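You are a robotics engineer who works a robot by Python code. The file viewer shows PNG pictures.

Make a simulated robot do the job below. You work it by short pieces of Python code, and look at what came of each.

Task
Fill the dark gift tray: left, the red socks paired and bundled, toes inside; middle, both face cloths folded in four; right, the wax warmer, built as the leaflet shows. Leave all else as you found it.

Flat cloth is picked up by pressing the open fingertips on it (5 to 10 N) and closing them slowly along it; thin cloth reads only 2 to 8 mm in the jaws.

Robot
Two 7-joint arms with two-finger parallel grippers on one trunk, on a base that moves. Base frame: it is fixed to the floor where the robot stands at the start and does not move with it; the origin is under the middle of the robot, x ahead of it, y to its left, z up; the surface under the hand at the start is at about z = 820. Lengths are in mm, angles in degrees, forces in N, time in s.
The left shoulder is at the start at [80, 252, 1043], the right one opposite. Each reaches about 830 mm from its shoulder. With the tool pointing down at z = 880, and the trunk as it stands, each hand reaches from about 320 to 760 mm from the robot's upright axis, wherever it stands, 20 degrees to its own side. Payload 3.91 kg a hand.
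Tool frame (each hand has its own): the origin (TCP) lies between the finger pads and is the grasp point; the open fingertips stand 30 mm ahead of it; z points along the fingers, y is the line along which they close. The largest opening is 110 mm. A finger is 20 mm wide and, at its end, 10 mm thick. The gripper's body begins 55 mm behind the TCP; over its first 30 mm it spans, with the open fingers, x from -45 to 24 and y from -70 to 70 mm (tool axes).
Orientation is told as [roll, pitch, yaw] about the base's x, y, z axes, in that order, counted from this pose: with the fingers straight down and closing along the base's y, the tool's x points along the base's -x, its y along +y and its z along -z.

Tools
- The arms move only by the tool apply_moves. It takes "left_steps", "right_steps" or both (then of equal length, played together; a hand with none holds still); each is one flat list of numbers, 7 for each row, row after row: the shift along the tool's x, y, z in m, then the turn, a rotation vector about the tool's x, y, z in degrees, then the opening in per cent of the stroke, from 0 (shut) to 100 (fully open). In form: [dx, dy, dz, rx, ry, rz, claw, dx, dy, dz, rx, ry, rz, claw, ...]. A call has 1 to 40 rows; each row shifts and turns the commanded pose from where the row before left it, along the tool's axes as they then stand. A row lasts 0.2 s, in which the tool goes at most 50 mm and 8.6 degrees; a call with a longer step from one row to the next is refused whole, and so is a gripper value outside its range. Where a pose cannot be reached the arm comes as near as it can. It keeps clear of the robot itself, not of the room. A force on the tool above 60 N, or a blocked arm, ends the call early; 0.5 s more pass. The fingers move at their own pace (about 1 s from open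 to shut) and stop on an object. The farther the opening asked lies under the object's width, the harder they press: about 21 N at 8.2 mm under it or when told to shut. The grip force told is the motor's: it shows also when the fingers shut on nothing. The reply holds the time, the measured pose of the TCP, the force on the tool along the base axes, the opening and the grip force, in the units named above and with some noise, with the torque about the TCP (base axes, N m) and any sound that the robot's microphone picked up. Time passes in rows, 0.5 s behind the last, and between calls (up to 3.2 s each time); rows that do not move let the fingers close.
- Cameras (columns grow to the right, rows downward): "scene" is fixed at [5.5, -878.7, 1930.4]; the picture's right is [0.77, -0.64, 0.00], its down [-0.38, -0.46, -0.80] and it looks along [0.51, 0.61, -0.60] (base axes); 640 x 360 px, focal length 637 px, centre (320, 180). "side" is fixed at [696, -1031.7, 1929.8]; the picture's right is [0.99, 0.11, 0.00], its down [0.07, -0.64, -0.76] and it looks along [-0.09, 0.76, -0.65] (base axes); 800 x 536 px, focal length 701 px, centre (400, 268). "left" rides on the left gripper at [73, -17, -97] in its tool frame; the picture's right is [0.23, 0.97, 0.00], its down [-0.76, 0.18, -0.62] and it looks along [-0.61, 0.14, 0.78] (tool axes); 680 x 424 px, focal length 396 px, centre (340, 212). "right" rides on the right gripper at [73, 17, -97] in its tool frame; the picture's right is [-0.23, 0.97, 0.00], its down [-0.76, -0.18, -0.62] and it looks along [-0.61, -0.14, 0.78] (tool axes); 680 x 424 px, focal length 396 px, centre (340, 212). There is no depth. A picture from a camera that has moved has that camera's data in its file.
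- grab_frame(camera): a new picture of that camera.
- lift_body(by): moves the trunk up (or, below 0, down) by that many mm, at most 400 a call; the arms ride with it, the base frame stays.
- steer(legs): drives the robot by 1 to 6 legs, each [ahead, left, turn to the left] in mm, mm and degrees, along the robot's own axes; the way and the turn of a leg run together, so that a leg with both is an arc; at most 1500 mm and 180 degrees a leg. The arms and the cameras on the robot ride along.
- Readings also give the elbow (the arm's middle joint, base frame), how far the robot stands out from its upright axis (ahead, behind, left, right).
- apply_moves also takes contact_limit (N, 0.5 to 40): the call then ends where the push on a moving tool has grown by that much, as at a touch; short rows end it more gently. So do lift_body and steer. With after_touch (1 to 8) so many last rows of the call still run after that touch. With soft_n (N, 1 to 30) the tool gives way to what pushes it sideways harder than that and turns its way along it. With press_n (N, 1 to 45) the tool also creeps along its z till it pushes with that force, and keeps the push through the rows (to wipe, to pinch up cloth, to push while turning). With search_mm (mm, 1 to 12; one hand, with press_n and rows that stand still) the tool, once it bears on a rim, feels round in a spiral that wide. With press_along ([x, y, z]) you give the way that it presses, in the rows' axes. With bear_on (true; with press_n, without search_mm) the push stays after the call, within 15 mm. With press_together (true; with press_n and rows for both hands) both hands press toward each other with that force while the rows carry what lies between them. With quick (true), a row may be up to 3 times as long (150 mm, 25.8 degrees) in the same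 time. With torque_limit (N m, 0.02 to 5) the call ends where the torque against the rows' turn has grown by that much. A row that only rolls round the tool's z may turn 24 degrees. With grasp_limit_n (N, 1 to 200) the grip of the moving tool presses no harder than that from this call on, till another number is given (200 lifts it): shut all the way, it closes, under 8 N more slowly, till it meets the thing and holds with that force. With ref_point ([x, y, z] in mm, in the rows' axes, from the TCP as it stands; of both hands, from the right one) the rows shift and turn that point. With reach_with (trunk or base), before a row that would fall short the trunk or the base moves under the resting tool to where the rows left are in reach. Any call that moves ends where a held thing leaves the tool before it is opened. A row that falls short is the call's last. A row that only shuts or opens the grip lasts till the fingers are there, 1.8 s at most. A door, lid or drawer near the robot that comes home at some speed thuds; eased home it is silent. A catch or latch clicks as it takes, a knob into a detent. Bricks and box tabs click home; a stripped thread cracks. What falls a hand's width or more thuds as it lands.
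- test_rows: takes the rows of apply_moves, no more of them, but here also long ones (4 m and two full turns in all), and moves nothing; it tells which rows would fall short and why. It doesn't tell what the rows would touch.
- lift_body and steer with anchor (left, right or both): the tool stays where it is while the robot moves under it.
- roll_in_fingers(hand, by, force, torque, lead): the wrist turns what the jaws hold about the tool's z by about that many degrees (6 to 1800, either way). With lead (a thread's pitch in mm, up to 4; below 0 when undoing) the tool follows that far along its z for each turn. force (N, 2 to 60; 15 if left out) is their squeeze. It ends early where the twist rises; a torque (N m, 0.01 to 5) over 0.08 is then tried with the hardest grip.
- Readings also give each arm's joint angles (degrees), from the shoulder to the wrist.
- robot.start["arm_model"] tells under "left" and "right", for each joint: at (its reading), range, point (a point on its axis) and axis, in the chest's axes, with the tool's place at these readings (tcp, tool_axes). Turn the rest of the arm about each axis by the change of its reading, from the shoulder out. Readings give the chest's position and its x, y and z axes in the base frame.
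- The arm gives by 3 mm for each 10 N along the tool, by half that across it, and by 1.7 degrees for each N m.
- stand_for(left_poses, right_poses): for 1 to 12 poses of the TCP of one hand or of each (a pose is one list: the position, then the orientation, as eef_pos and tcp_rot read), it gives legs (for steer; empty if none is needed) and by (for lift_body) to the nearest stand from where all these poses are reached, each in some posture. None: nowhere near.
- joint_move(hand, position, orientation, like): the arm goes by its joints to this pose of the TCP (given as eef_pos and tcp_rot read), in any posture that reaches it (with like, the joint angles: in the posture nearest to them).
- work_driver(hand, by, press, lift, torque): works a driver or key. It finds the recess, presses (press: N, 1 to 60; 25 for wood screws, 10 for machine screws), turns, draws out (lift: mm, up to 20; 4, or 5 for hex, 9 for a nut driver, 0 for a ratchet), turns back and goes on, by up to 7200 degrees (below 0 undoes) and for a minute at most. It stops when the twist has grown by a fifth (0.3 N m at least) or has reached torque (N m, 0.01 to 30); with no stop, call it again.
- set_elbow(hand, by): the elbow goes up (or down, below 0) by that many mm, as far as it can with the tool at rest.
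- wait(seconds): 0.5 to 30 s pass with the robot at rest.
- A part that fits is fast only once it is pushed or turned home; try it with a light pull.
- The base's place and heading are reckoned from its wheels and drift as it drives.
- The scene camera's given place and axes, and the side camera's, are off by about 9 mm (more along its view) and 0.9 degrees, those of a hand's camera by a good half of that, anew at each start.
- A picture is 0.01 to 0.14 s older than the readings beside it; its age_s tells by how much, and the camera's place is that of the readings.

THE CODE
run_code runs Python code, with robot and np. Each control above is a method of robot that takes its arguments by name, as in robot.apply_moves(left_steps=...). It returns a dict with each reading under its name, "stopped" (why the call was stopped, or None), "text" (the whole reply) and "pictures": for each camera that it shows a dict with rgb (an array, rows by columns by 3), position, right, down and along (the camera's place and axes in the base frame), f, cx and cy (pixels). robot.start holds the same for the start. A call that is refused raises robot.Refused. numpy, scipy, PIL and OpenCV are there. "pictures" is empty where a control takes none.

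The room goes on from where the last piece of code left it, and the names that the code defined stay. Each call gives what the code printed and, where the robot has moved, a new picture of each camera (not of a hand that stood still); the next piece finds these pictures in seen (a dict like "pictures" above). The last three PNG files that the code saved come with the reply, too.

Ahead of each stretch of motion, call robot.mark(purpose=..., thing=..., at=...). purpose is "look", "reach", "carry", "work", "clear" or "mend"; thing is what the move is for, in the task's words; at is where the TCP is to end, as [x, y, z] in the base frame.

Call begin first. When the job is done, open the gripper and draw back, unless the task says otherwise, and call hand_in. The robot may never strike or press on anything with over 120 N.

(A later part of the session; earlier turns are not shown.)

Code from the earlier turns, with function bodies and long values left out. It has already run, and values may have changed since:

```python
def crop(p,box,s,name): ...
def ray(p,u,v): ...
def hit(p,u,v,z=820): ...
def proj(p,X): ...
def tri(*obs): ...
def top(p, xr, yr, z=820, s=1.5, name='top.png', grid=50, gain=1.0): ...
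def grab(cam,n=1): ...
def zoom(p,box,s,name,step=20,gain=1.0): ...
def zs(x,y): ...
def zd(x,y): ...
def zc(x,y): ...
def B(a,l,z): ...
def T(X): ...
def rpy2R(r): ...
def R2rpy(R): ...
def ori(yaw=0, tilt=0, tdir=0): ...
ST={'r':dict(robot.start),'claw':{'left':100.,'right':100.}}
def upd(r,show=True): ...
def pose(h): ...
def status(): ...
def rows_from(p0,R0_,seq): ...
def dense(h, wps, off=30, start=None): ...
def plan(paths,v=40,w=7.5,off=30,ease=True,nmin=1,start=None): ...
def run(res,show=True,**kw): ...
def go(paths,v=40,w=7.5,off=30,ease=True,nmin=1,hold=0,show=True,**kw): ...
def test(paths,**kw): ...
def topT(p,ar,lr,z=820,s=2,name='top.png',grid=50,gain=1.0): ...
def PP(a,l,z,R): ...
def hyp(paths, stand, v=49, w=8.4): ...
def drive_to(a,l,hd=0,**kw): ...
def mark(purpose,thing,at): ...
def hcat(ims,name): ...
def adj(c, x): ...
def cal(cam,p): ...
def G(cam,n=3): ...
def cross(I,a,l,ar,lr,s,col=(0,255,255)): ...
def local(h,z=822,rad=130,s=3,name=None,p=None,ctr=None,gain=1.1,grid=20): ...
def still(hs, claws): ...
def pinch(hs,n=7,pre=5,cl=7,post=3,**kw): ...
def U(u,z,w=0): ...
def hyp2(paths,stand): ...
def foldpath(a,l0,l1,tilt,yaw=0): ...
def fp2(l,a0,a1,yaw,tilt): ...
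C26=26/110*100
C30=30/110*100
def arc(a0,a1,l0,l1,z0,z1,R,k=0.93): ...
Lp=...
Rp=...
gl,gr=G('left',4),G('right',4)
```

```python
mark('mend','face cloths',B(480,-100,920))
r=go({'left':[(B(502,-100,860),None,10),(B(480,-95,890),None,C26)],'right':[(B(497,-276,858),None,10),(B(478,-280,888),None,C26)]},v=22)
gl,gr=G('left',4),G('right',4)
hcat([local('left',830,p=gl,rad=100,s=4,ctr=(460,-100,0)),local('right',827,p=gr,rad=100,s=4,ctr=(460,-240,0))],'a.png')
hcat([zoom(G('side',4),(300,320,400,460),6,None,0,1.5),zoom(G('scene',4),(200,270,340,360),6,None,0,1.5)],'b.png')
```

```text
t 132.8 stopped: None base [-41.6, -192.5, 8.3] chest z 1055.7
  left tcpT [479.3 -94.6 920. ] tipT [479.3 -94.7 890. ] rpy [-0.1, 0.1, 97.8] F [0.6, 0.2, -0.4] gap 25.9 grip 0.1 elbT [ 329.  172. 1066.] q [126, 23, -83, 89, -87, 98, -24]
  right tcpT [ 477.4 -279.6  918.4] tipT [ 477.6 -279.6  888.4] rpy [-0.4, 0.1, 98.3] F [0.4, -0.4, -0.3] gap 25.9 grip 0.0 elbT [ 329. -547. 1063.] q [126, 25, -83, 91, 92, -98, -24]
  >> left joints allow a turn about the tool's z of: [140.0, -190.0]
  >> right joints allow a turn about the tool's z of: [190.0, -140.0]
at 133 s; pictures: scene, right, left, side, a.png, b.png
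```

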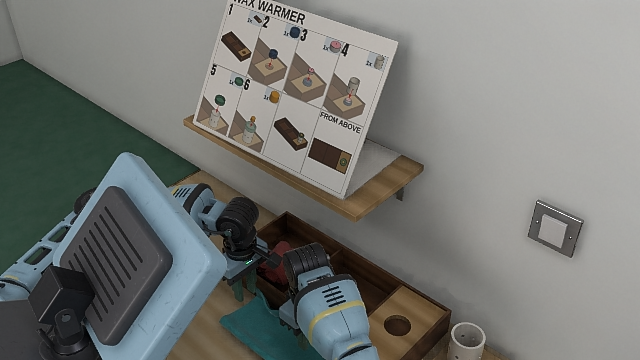

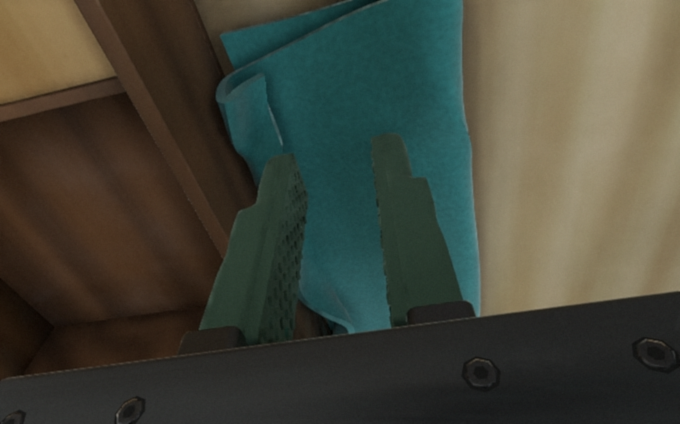

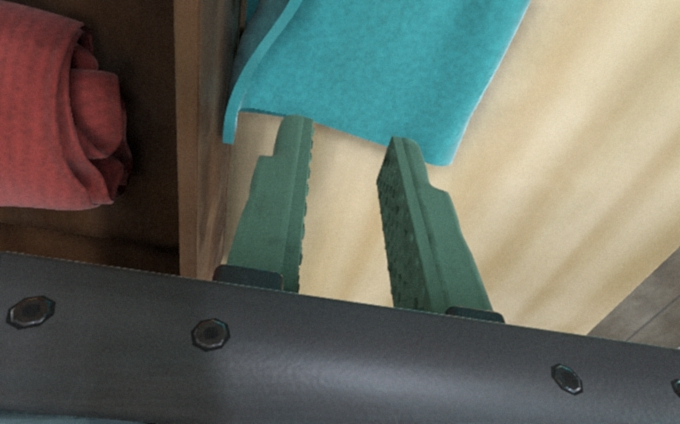

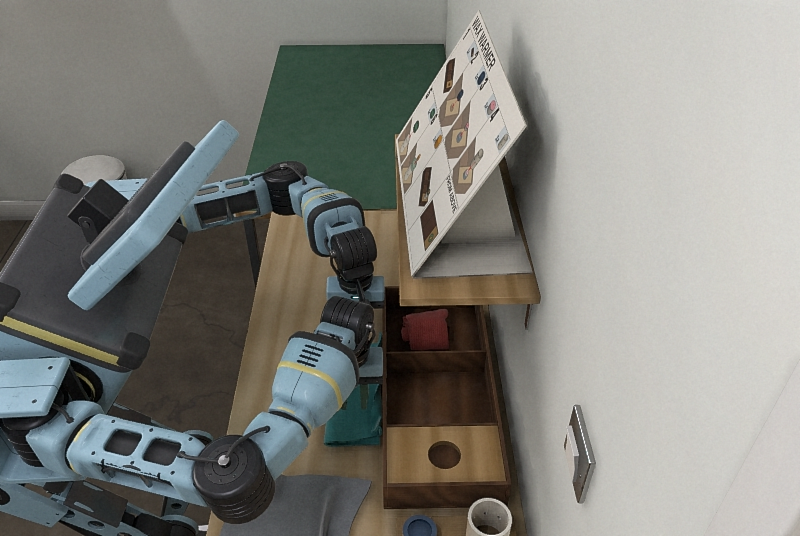

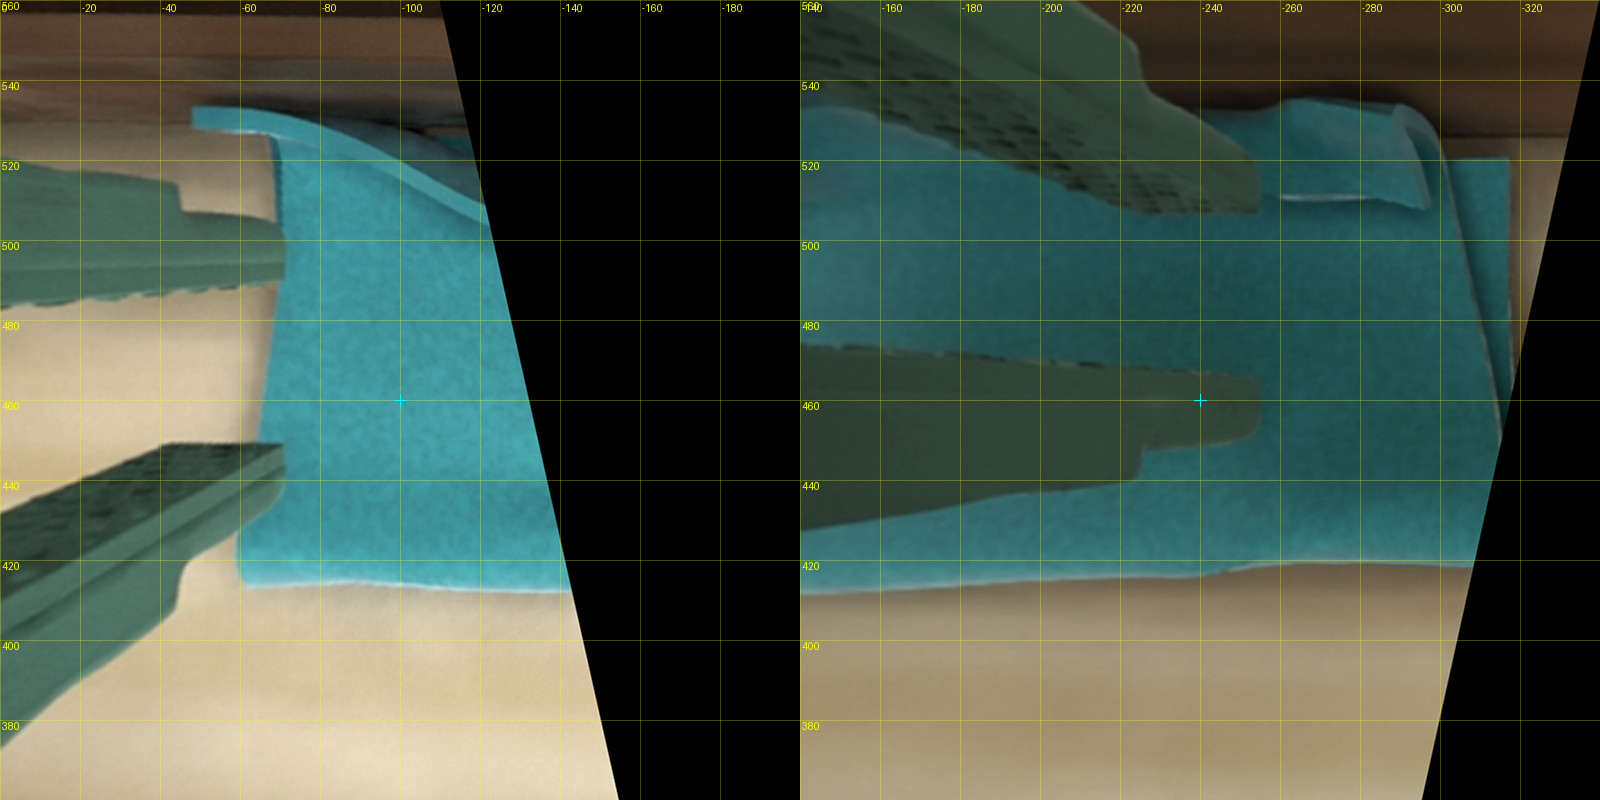

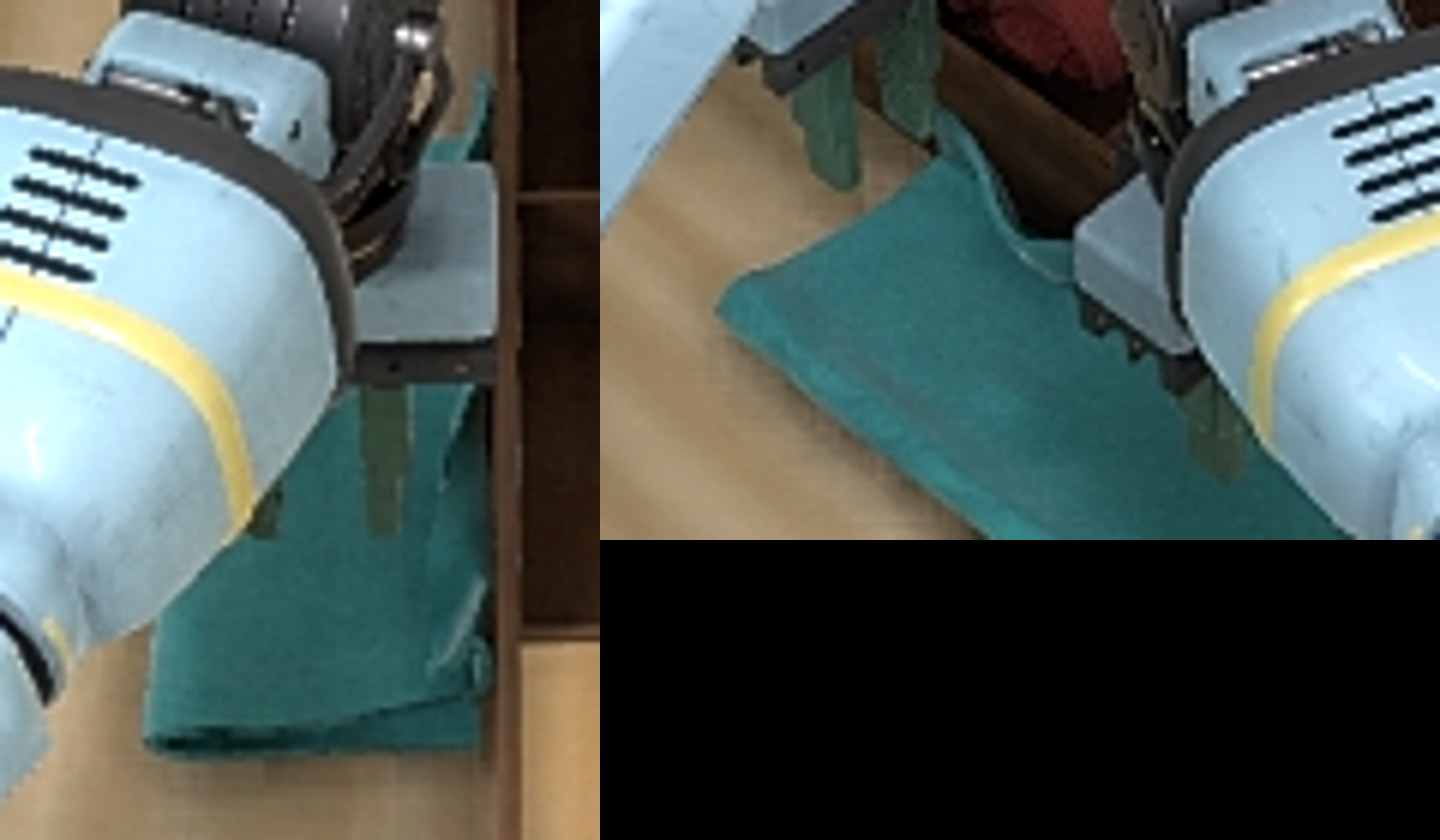

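```python
mark('mend','face cloths',B(365,-100,860))
r=go({'left':[(B(445,-100,862),None,12),(B(436,-100,832),None,10)],'right':[(B(448,-275,860),None,12),(B(441,-275,829.5),None,10)]},v=22,show=False)
res=plan({'left':[(B(366,-100,832),None,10)],'right':[(B(366,-275,829.5),None,10)]},v=12)
res={k:[0.,0.,0.,0.,0.,0.,10.]*3+v for k,v in res.items()}
r=run(res,press_n=3)
gl,gr=G('left',4),G('right',4)
hcat([local('left',830,p=gl,rad=100,s=4,ctr=(420,-100,0)),local('right',827,p=gr,rad=100,s=4,ctr=(420,-240,0))],'a.png')
hcat([zoom(G('side',4),(270,320,400,460),6,None,0,1.5),zoom(G('scene',4),(190,270,330,360),6,None,0,1.5)],'b.png')
```

```text
t 137.1 stopped: None base [-41.6, -192.5, 8.3] chest z 1055.7
  left tcpT [366.5 -99.7 860.9] tipT [366.7 -99.7 830.9] rpy [-0.4, 0.0, 98.0] F [1.6, -0.2, 3.8] gap 11.2 grip 1.3 elbT [ 318.  205. 1036.] q [121, 29, -87, 116, -91, 93, -4]
  right tcpT [ 366.3 -275.3  856.9] tipT [ 366.5 -275.3  826.9] rpy [-0.4, 0.1, 98.3] F [1.1, 0.5, 2.9] gap 10.6 grip 0.3 elbT [ 316. -579. 1023.] q [119, 31, -84, 117, 88, -95, -4]
  >> left joints allow a turn about the tool's z of: [160.0, -170.0]
  >> right joints allow a turn about the tool's z of: [180.0, -160.0]
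at 137 s; pictures: scene, right, left, side, a.png, b.png
```

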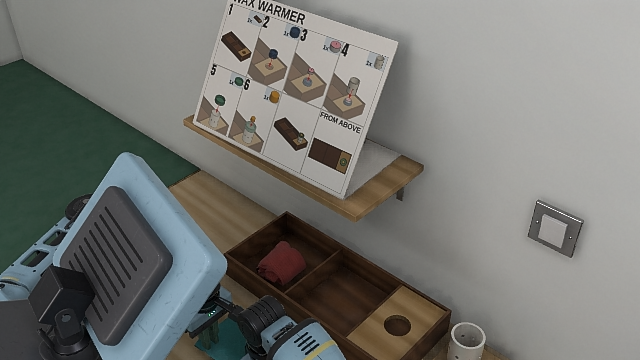

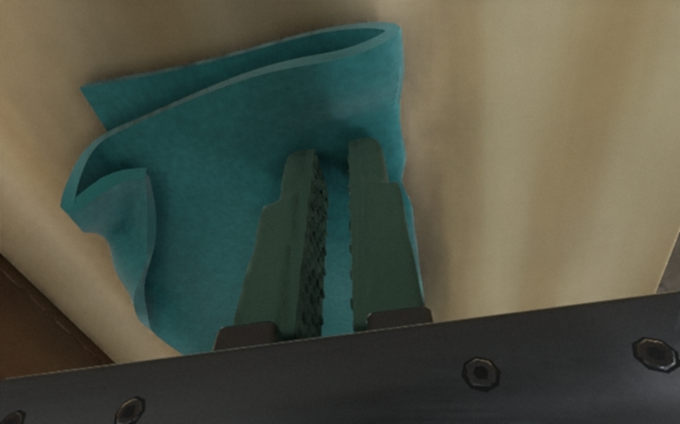

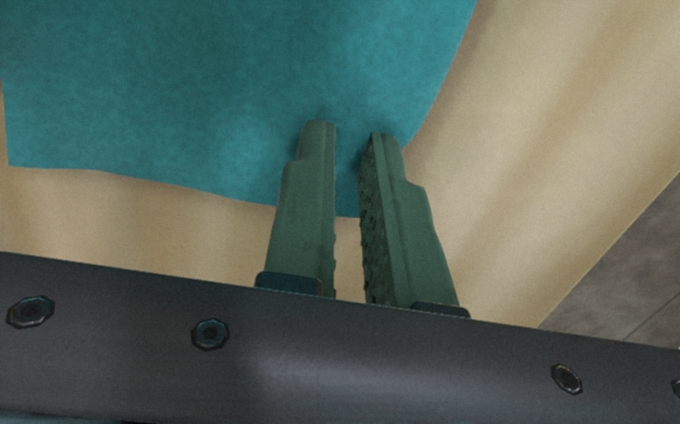

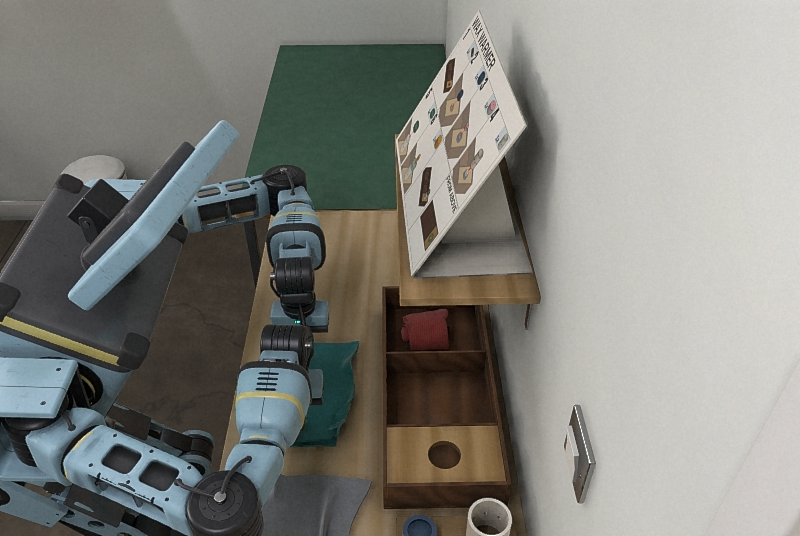

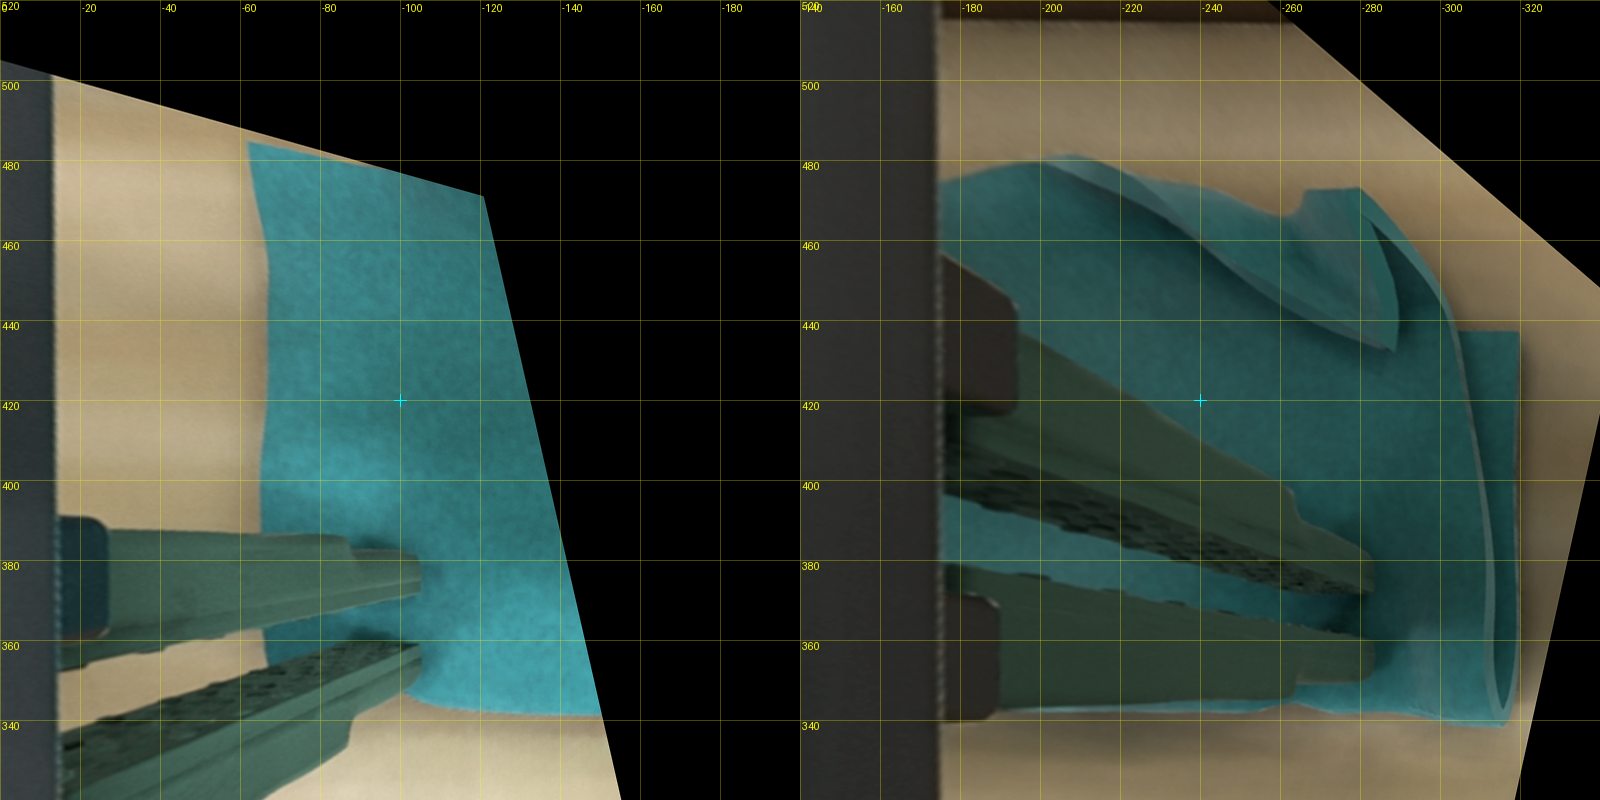

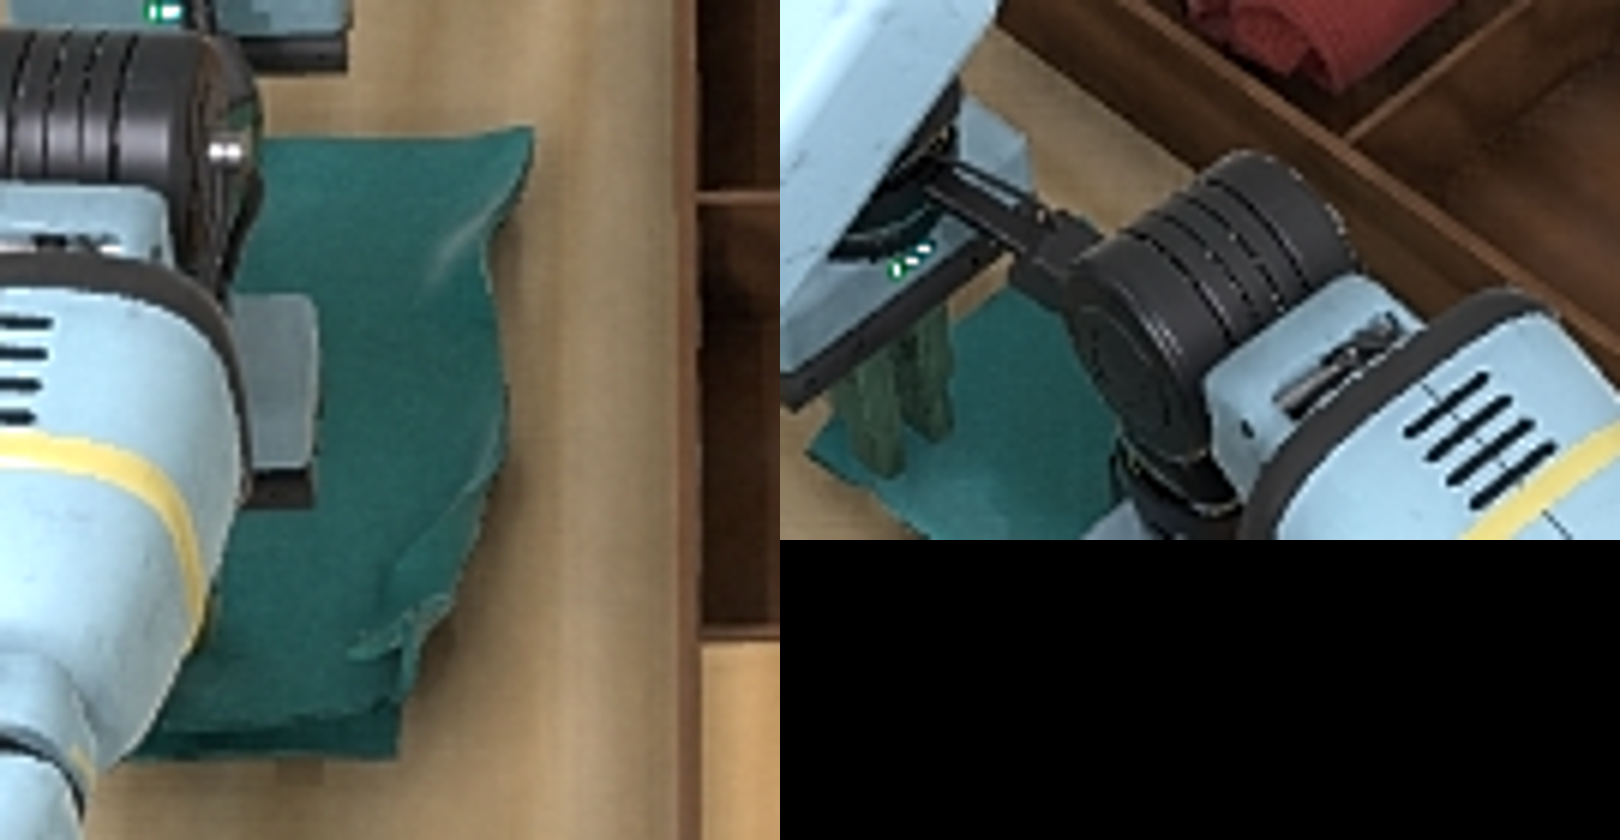

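```python
mark('mend','face cloths',B(447,-291,858))
Rs=ori(90,1.5,0)
r=go({'right':[(B(372,-279,846),None,6),(B(396,-289,846),Rs,4),(B(401,-291,830),Rs,4)]},v=15,show=False)
res=plan({'right':[(B(448,-291,830),Rs,88)]},v=5,ease=False)
res={k:[0.,0.,0.,0.,0.,0.,4.]*3+v for k,v in res.items()}
r=run(res,press_n=4)
gr=G('right',4)
hcat([local('right',827,p=gr,rad=100,s=4,ctr=(430,-250,0)),zoom(G('side',4),(270,320,400,460),6,None,0,1.5)],'a.png')
```

```text
t 142.5 stopped: None base [-41.6, -192.5, 8.3] chest z 1055.7
  left tcpT [366.3 -99.7 861. ] tipT [366.4 -99.7 831. ] rpy [-0.3, 0.0, 98.0] F [1.1, 0.1, 3.3] gap 10.9 grip 0.2 elbT [ 318.  205. 1036.] q [121, 29, -87, 116, -91, 93, -4]
  right tcpT [ 446.9 -290.6  856.5] tipT [ 447.4 -290.5  826.5] rpy [-1.0, -0.3, 97.9] F [-0.9, -0.6, 3.0] gap 96.6 grip 0.8 elbT [ 319. -572. 1021.] q [118, 29, -83, 101, 86, -94, -18]
  >> right joints allow a turn about the tool's z of: [190.0, -150.0]
at 143 s; pictures: scene, right, side, a.png
```

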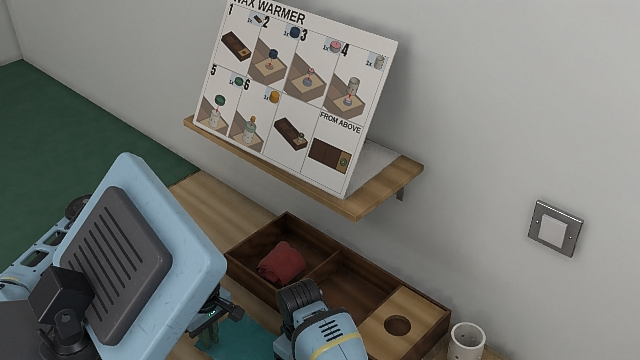

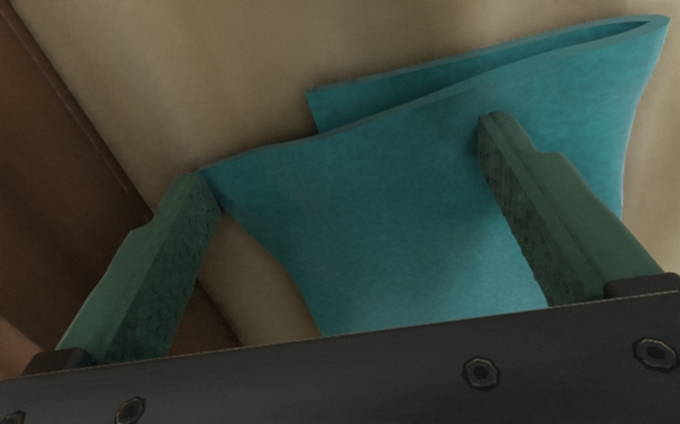

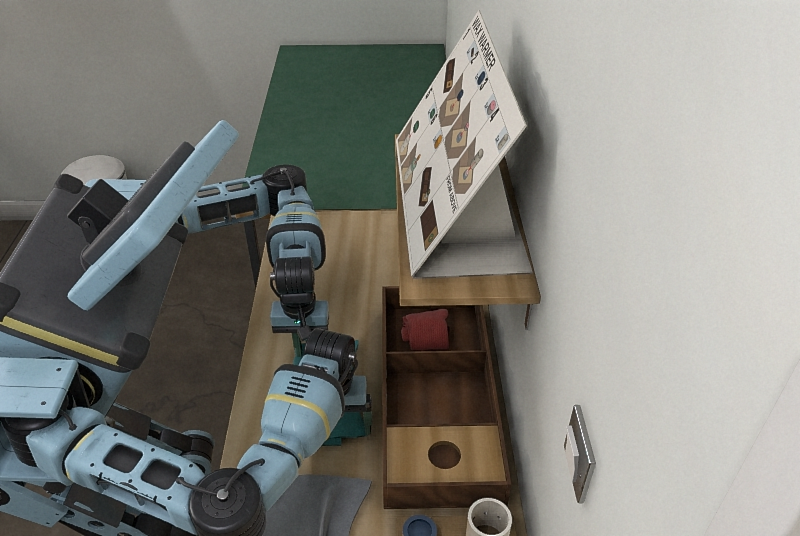

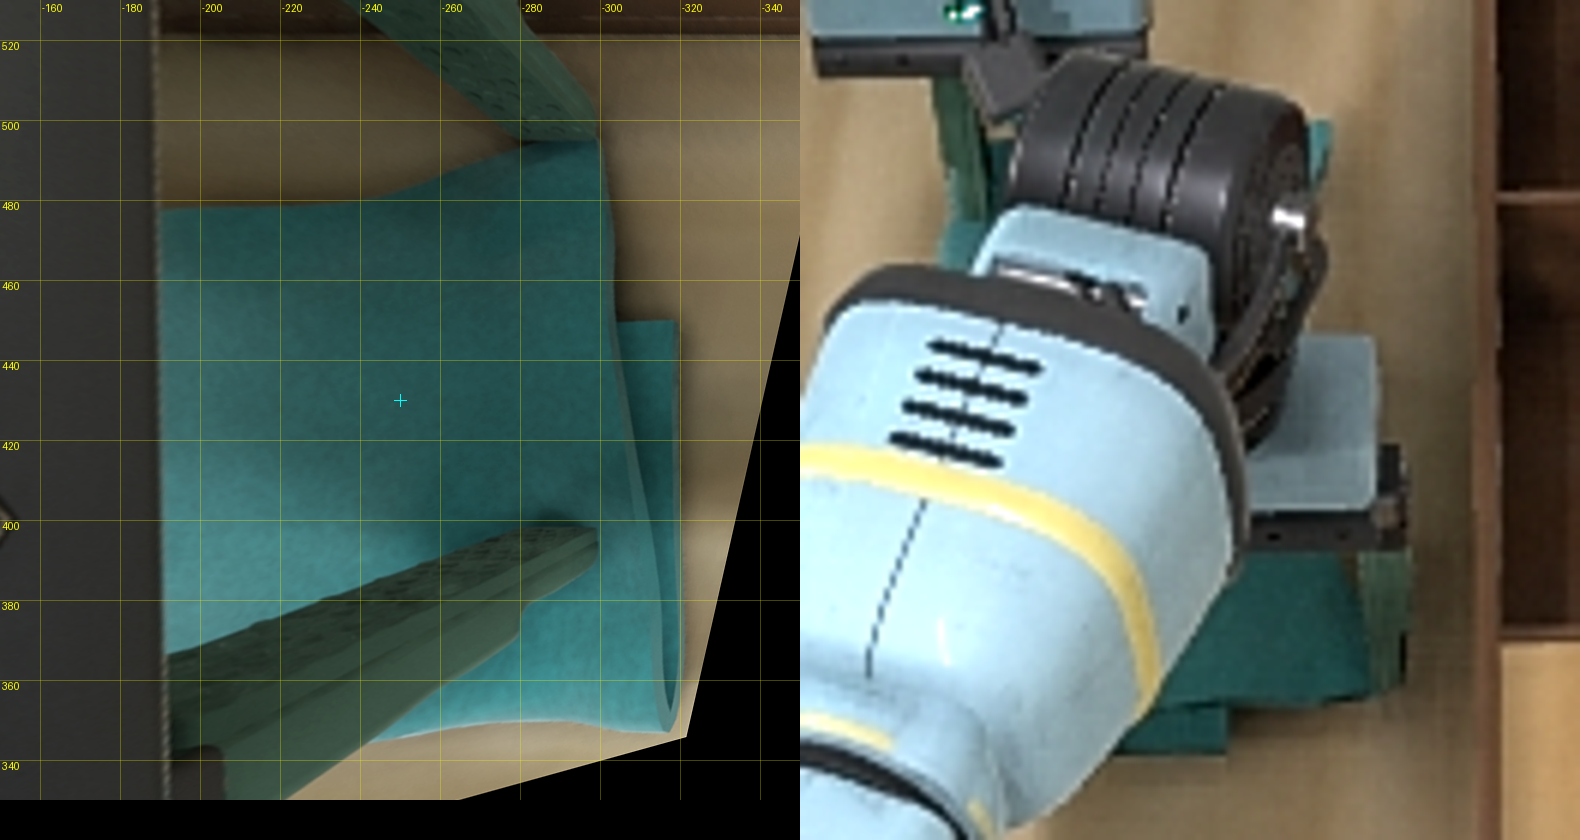

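```python
Rt=ori(0,15,0)
Lp=[(B(372,-100,860),None,12),(B(430,-92,885),ori(45,6,0),20),(B(472,-88,878),Rt,C30)]
Rp=[(B(448,-290,858),None,80),(B(465,-283,885),ori(45,6,0),50),(B(484,-275,875),Rt,C30)]
test({'left':Lp,'right':Rp})
mark('mend','face cloths',B(472,-88,858))
r=go({'left':Lp,'right':Rp},v=30)
gl,gr=G('left',4),G('right',4)
hcat([local('left',828,p=gl,rad=100,s=4,ctr=(450,-130,0)),local('right',825,p=gr,rad=100,s=4,ctr=(450,-250,0))],'a.png')
hcat([topT(G('side',4),(300,540),(-350,-30),z=824,s=2.5,name=None,gain=1.4),topT(G('scene',4),(300,540),(-350,-30),z=826,s=2.5,name=None,gain=1.4)],'b.png')
```

```text
every row is in reach
t 146.0 stopped: None base [-41.6, -192.5, 8.3] chest z 1055.2
  left tcpT [464.  -87.6 906.3] tipT [471.6 -87.6 877.3] rpy [0.1, -14.6, 7.9] F [0.3, -0.3, -0.5] gap 29.1 grip 0.1 elbT [ 317.  203. 1065.] q [127, 29, -86, 106, -100, 91, -104]
  right tcpT [ 476.3 -275.4  902.7] tipT [ 484.5 -275.5  873.8] rpy [-0.3, -15.8, 8.2] F [0.6, -0.2, -0.3] gap 31.7 grip 0.1 elbT [ 324. -563. 1038.] q [121, 28, -80, 104, 75, -95, 74]
  >> left joints allow a turn about the tool's z of: [70.0, -280.0]
  >> right joints allow a turn about the tool's z of: [100.0, -240.0]
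at 146 s; pictures: scene, right, left, side, a.png, b.png
```

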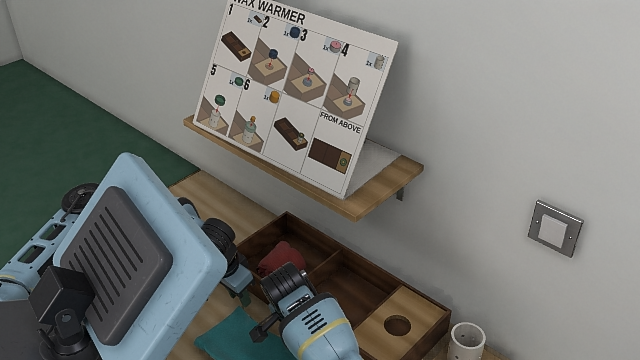

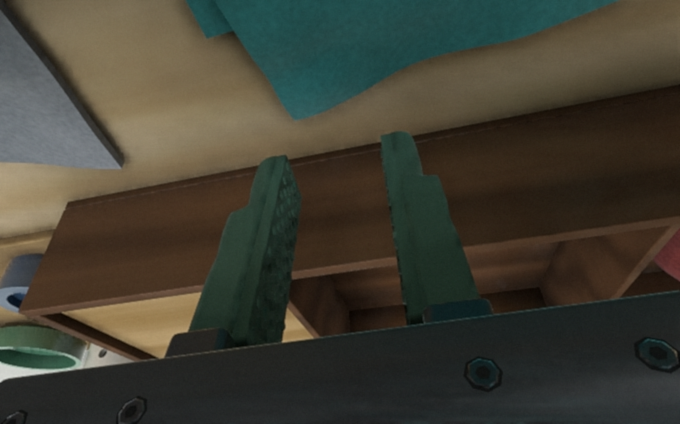

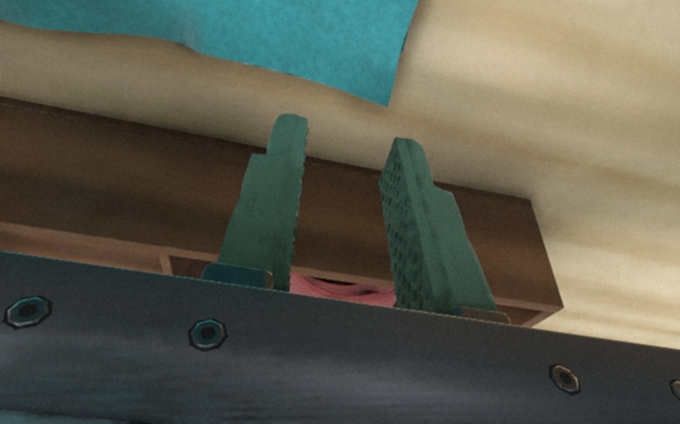

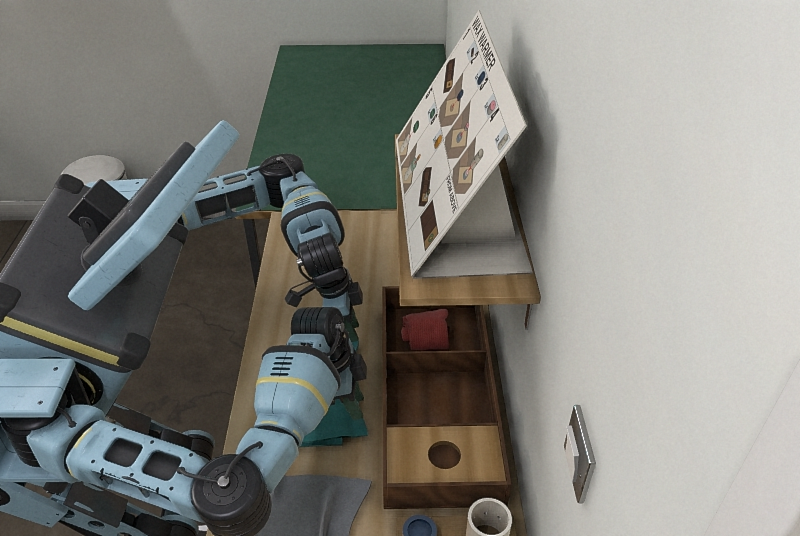

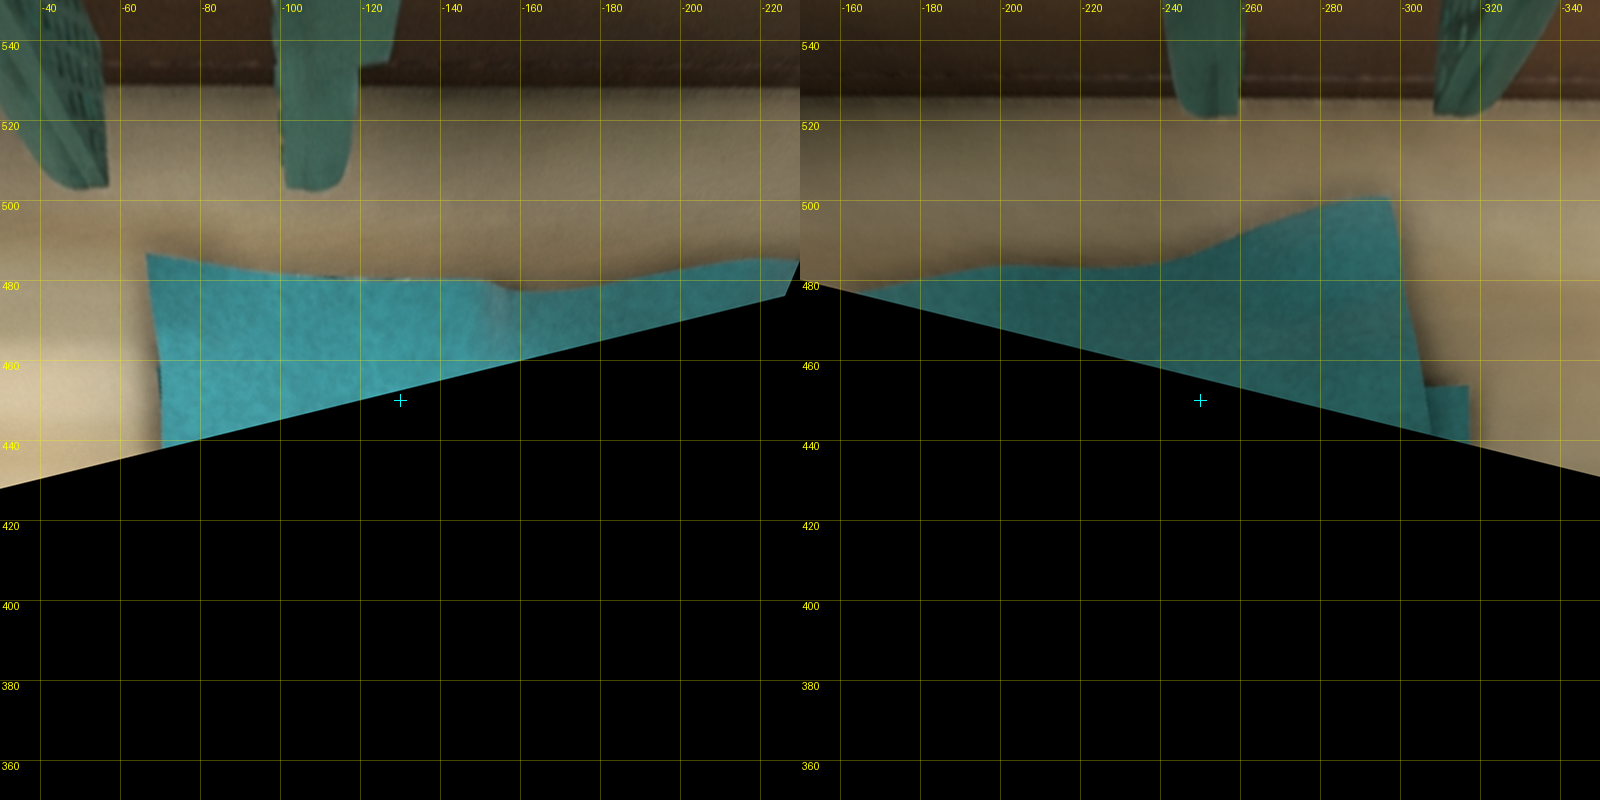

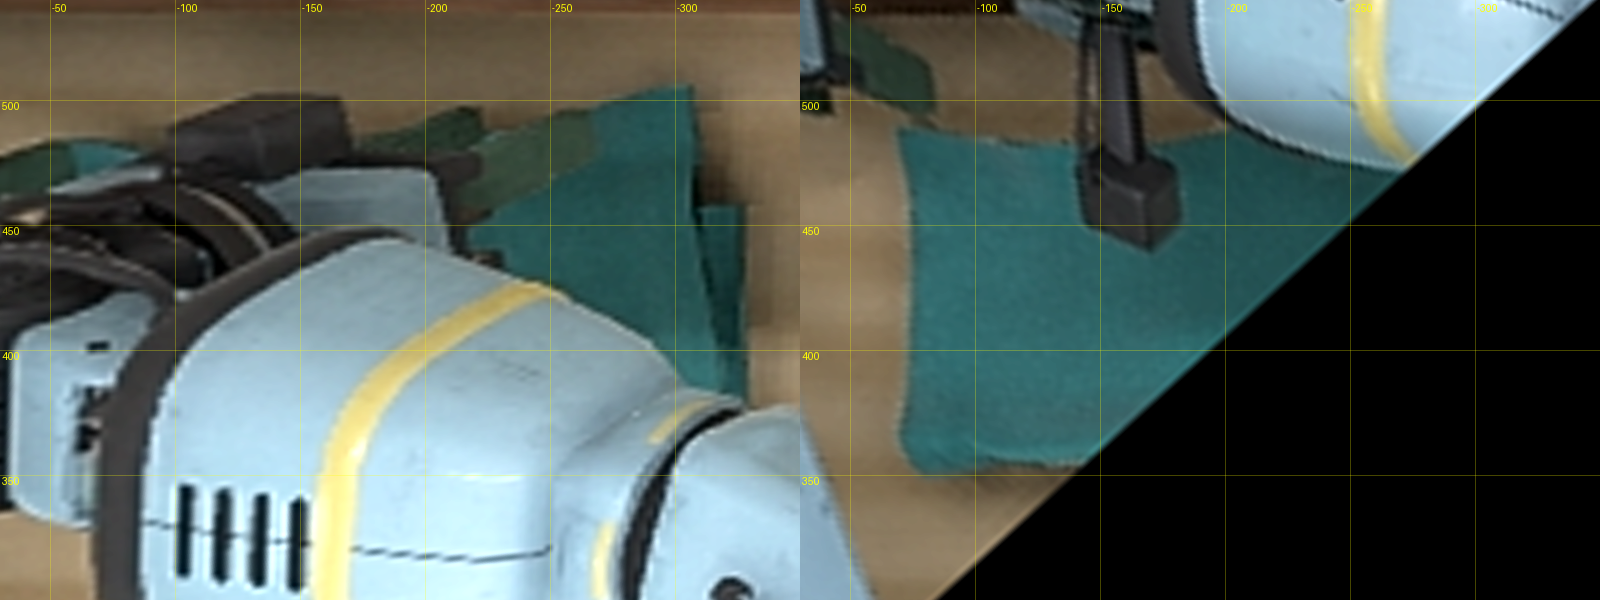

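```python
def down_in(R): return [float(x) for x in R.T@np.array([0,0,-1.])]
def pinch_to(tg,n=7,pre=4,cl=5,post=3,R=None):
    # tg: hand -> shift of the tip (table axes) while the fingers close
    res={}
    for h,d in tg.items():
        p,Rh=pose(h);c=ST['claw'][h];dd=Rh.T@B(*d)/1000/cl
        rows=[0.,0.,0.,0.,0.,0.,c]*pre
        for i in range(cl): rows+=[float(dd[0]),float(dd[1]),float(dd[2]),0.,0.,0.,float(c*(1-(i+1)/cl))]
        rows+=[0.,0.,0.,0.,0.,0.,0.]*post
        res[h+'_steps']=rows
    return run(res,press_n=n,press_along=down_in(Rh))
r=go({'left':[(B(479.5,-92,833),Rt,C30)],'right':[(B(491.5,-277,830.5),Rt,C30)]},v=25,show=False)
r=pinch_to({'left':(0,-7,0),'right':(0,7,0)})
```

```text
t 149.9 stopped: None base [-41.6, -192.6, 8.3] chest z 1055.3
  left tcpT [471.7 -99.9 858.6] tipT [479.7 -99.8 829.7] rpy [0.2, -15.5, 7.8] F [0.8, 0.0, 6.2] gap 3.8 grip 21.4 elbT [ 323.  192. 1039.] q [122, 27, -89, 104, -106, 87, -103]
  right tcpT [ 483.3 -269.9  853.3] tipT [ 491.1 -270.   824.3] rpy [-0.2, -15.0, 8.2] F [-0.7, -1.6, 6.4] gap 3.8 grip 20.9 elbT [ 324. -556. 1010.] q [116, 26, -82, 101, 70, -92, 73]
  >> left joints allow a turn about the tool's z of: [70.0, -290.0]
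  >> right joints allow a turn about the tool's z of: [110.0, -250.0]
at 150 s; pictures: scene, right, left, side
```

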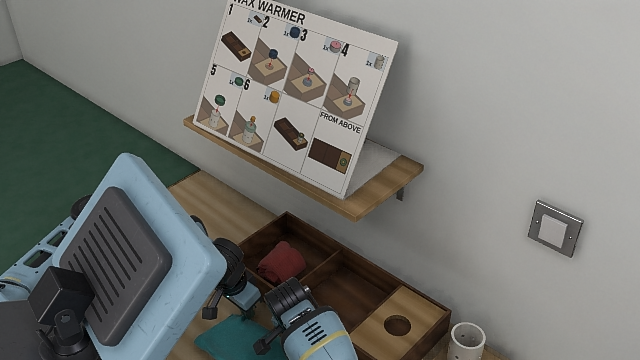

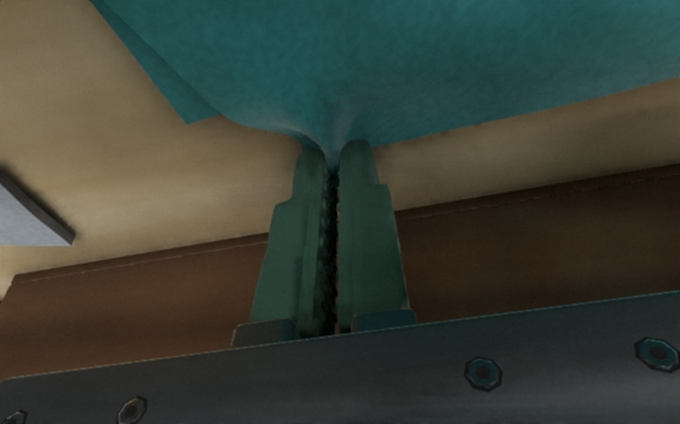

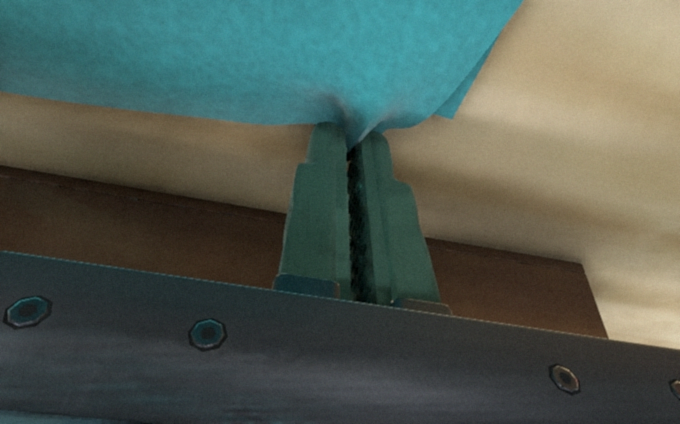

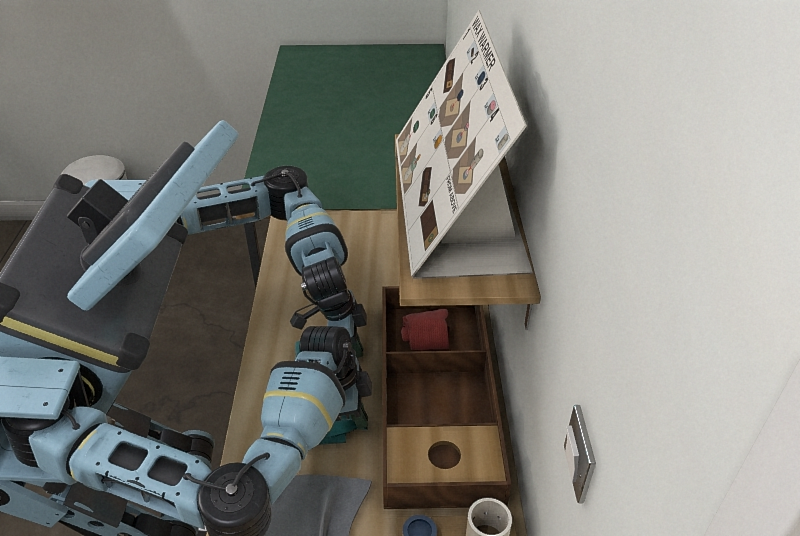

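```python
Rv=ori(0,5,0)
Lp=[(B(455,-102,868),Rt,0),(B(405,-105,908),Rt,0),(B(362,-108,915),Rt,0)]
Rp=[(B(463,-272,865),Rt,0),(B(405,-276,905),Rt,0),(B(356,-279,912),Rt,0)]
r=go({'left':Lp,'right':Rp},v=22,show=False)
gl0,gr0=G('left',2),G('right',2);gs0=G('side',2)
Lp=[(B(402,-108,894),ori(0,10,0),0),(B(435,-108,862),Rv,0),(B(449,-108,837),Rv,0)]
Rp=[(B(396,-279,891),ori(0,10,0),0),(B(429,-279,859),Rv,0),(B(443,-279,833),Rv,0)]
r=go({'left':Lp,'right':Rp},v=18)
gl,gr=G('left',4),G('right',4)
hcat([local('left',829,p=gl,rad=100,s=4,ctr=(420,-130,0)),local('right',825,p=gr,rad=100,s=4,ctr=(420,-250,0))],'a.png')
hcat([topT(G('side',4),(300,540),(-350,-30),z=824,s=2.5,name=None,gain=1.4),topT(G('scene',4),(300,540),(-350,-30),z=826,s=2.5,name=None,gain=1.4)],'b.png')
```

```text
t 154.8 stopped: None base [-41.6, -192.5, 8.3] chest z 1055.7
  left tcpT [ 445.9 -107.7  867.3] tipT [ 448.8 -107.8  837.4] rpy [-0.2, -5.4, 8.5] F [-0.1, -0.2, 0.1] gap 3.8 grip 21.0 elbT [ 326.  183. 1037.] q [122, 25, -86, 102, -96, 92, -104]
  right tcpT [ 439.5 -278.3  863.6] tipT [ 442.3 -278.2  833.7] rpy [0.1, -5.2, 8.1] F [0.0, 0.2, -0.1] gap 3.8 grip 20.5 elbT [ 320. -568. 1025.] q [119, 29, -83, 105, 82, -94, 76]
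  >> left joints allow a turn about the tool's z of: [60.0, -280.0]
  >> right joints allow a turn about the tool's z of: [100.0, -240.0]
at 155 s; pictures: scene, right, left, side, a.png, b.png
```

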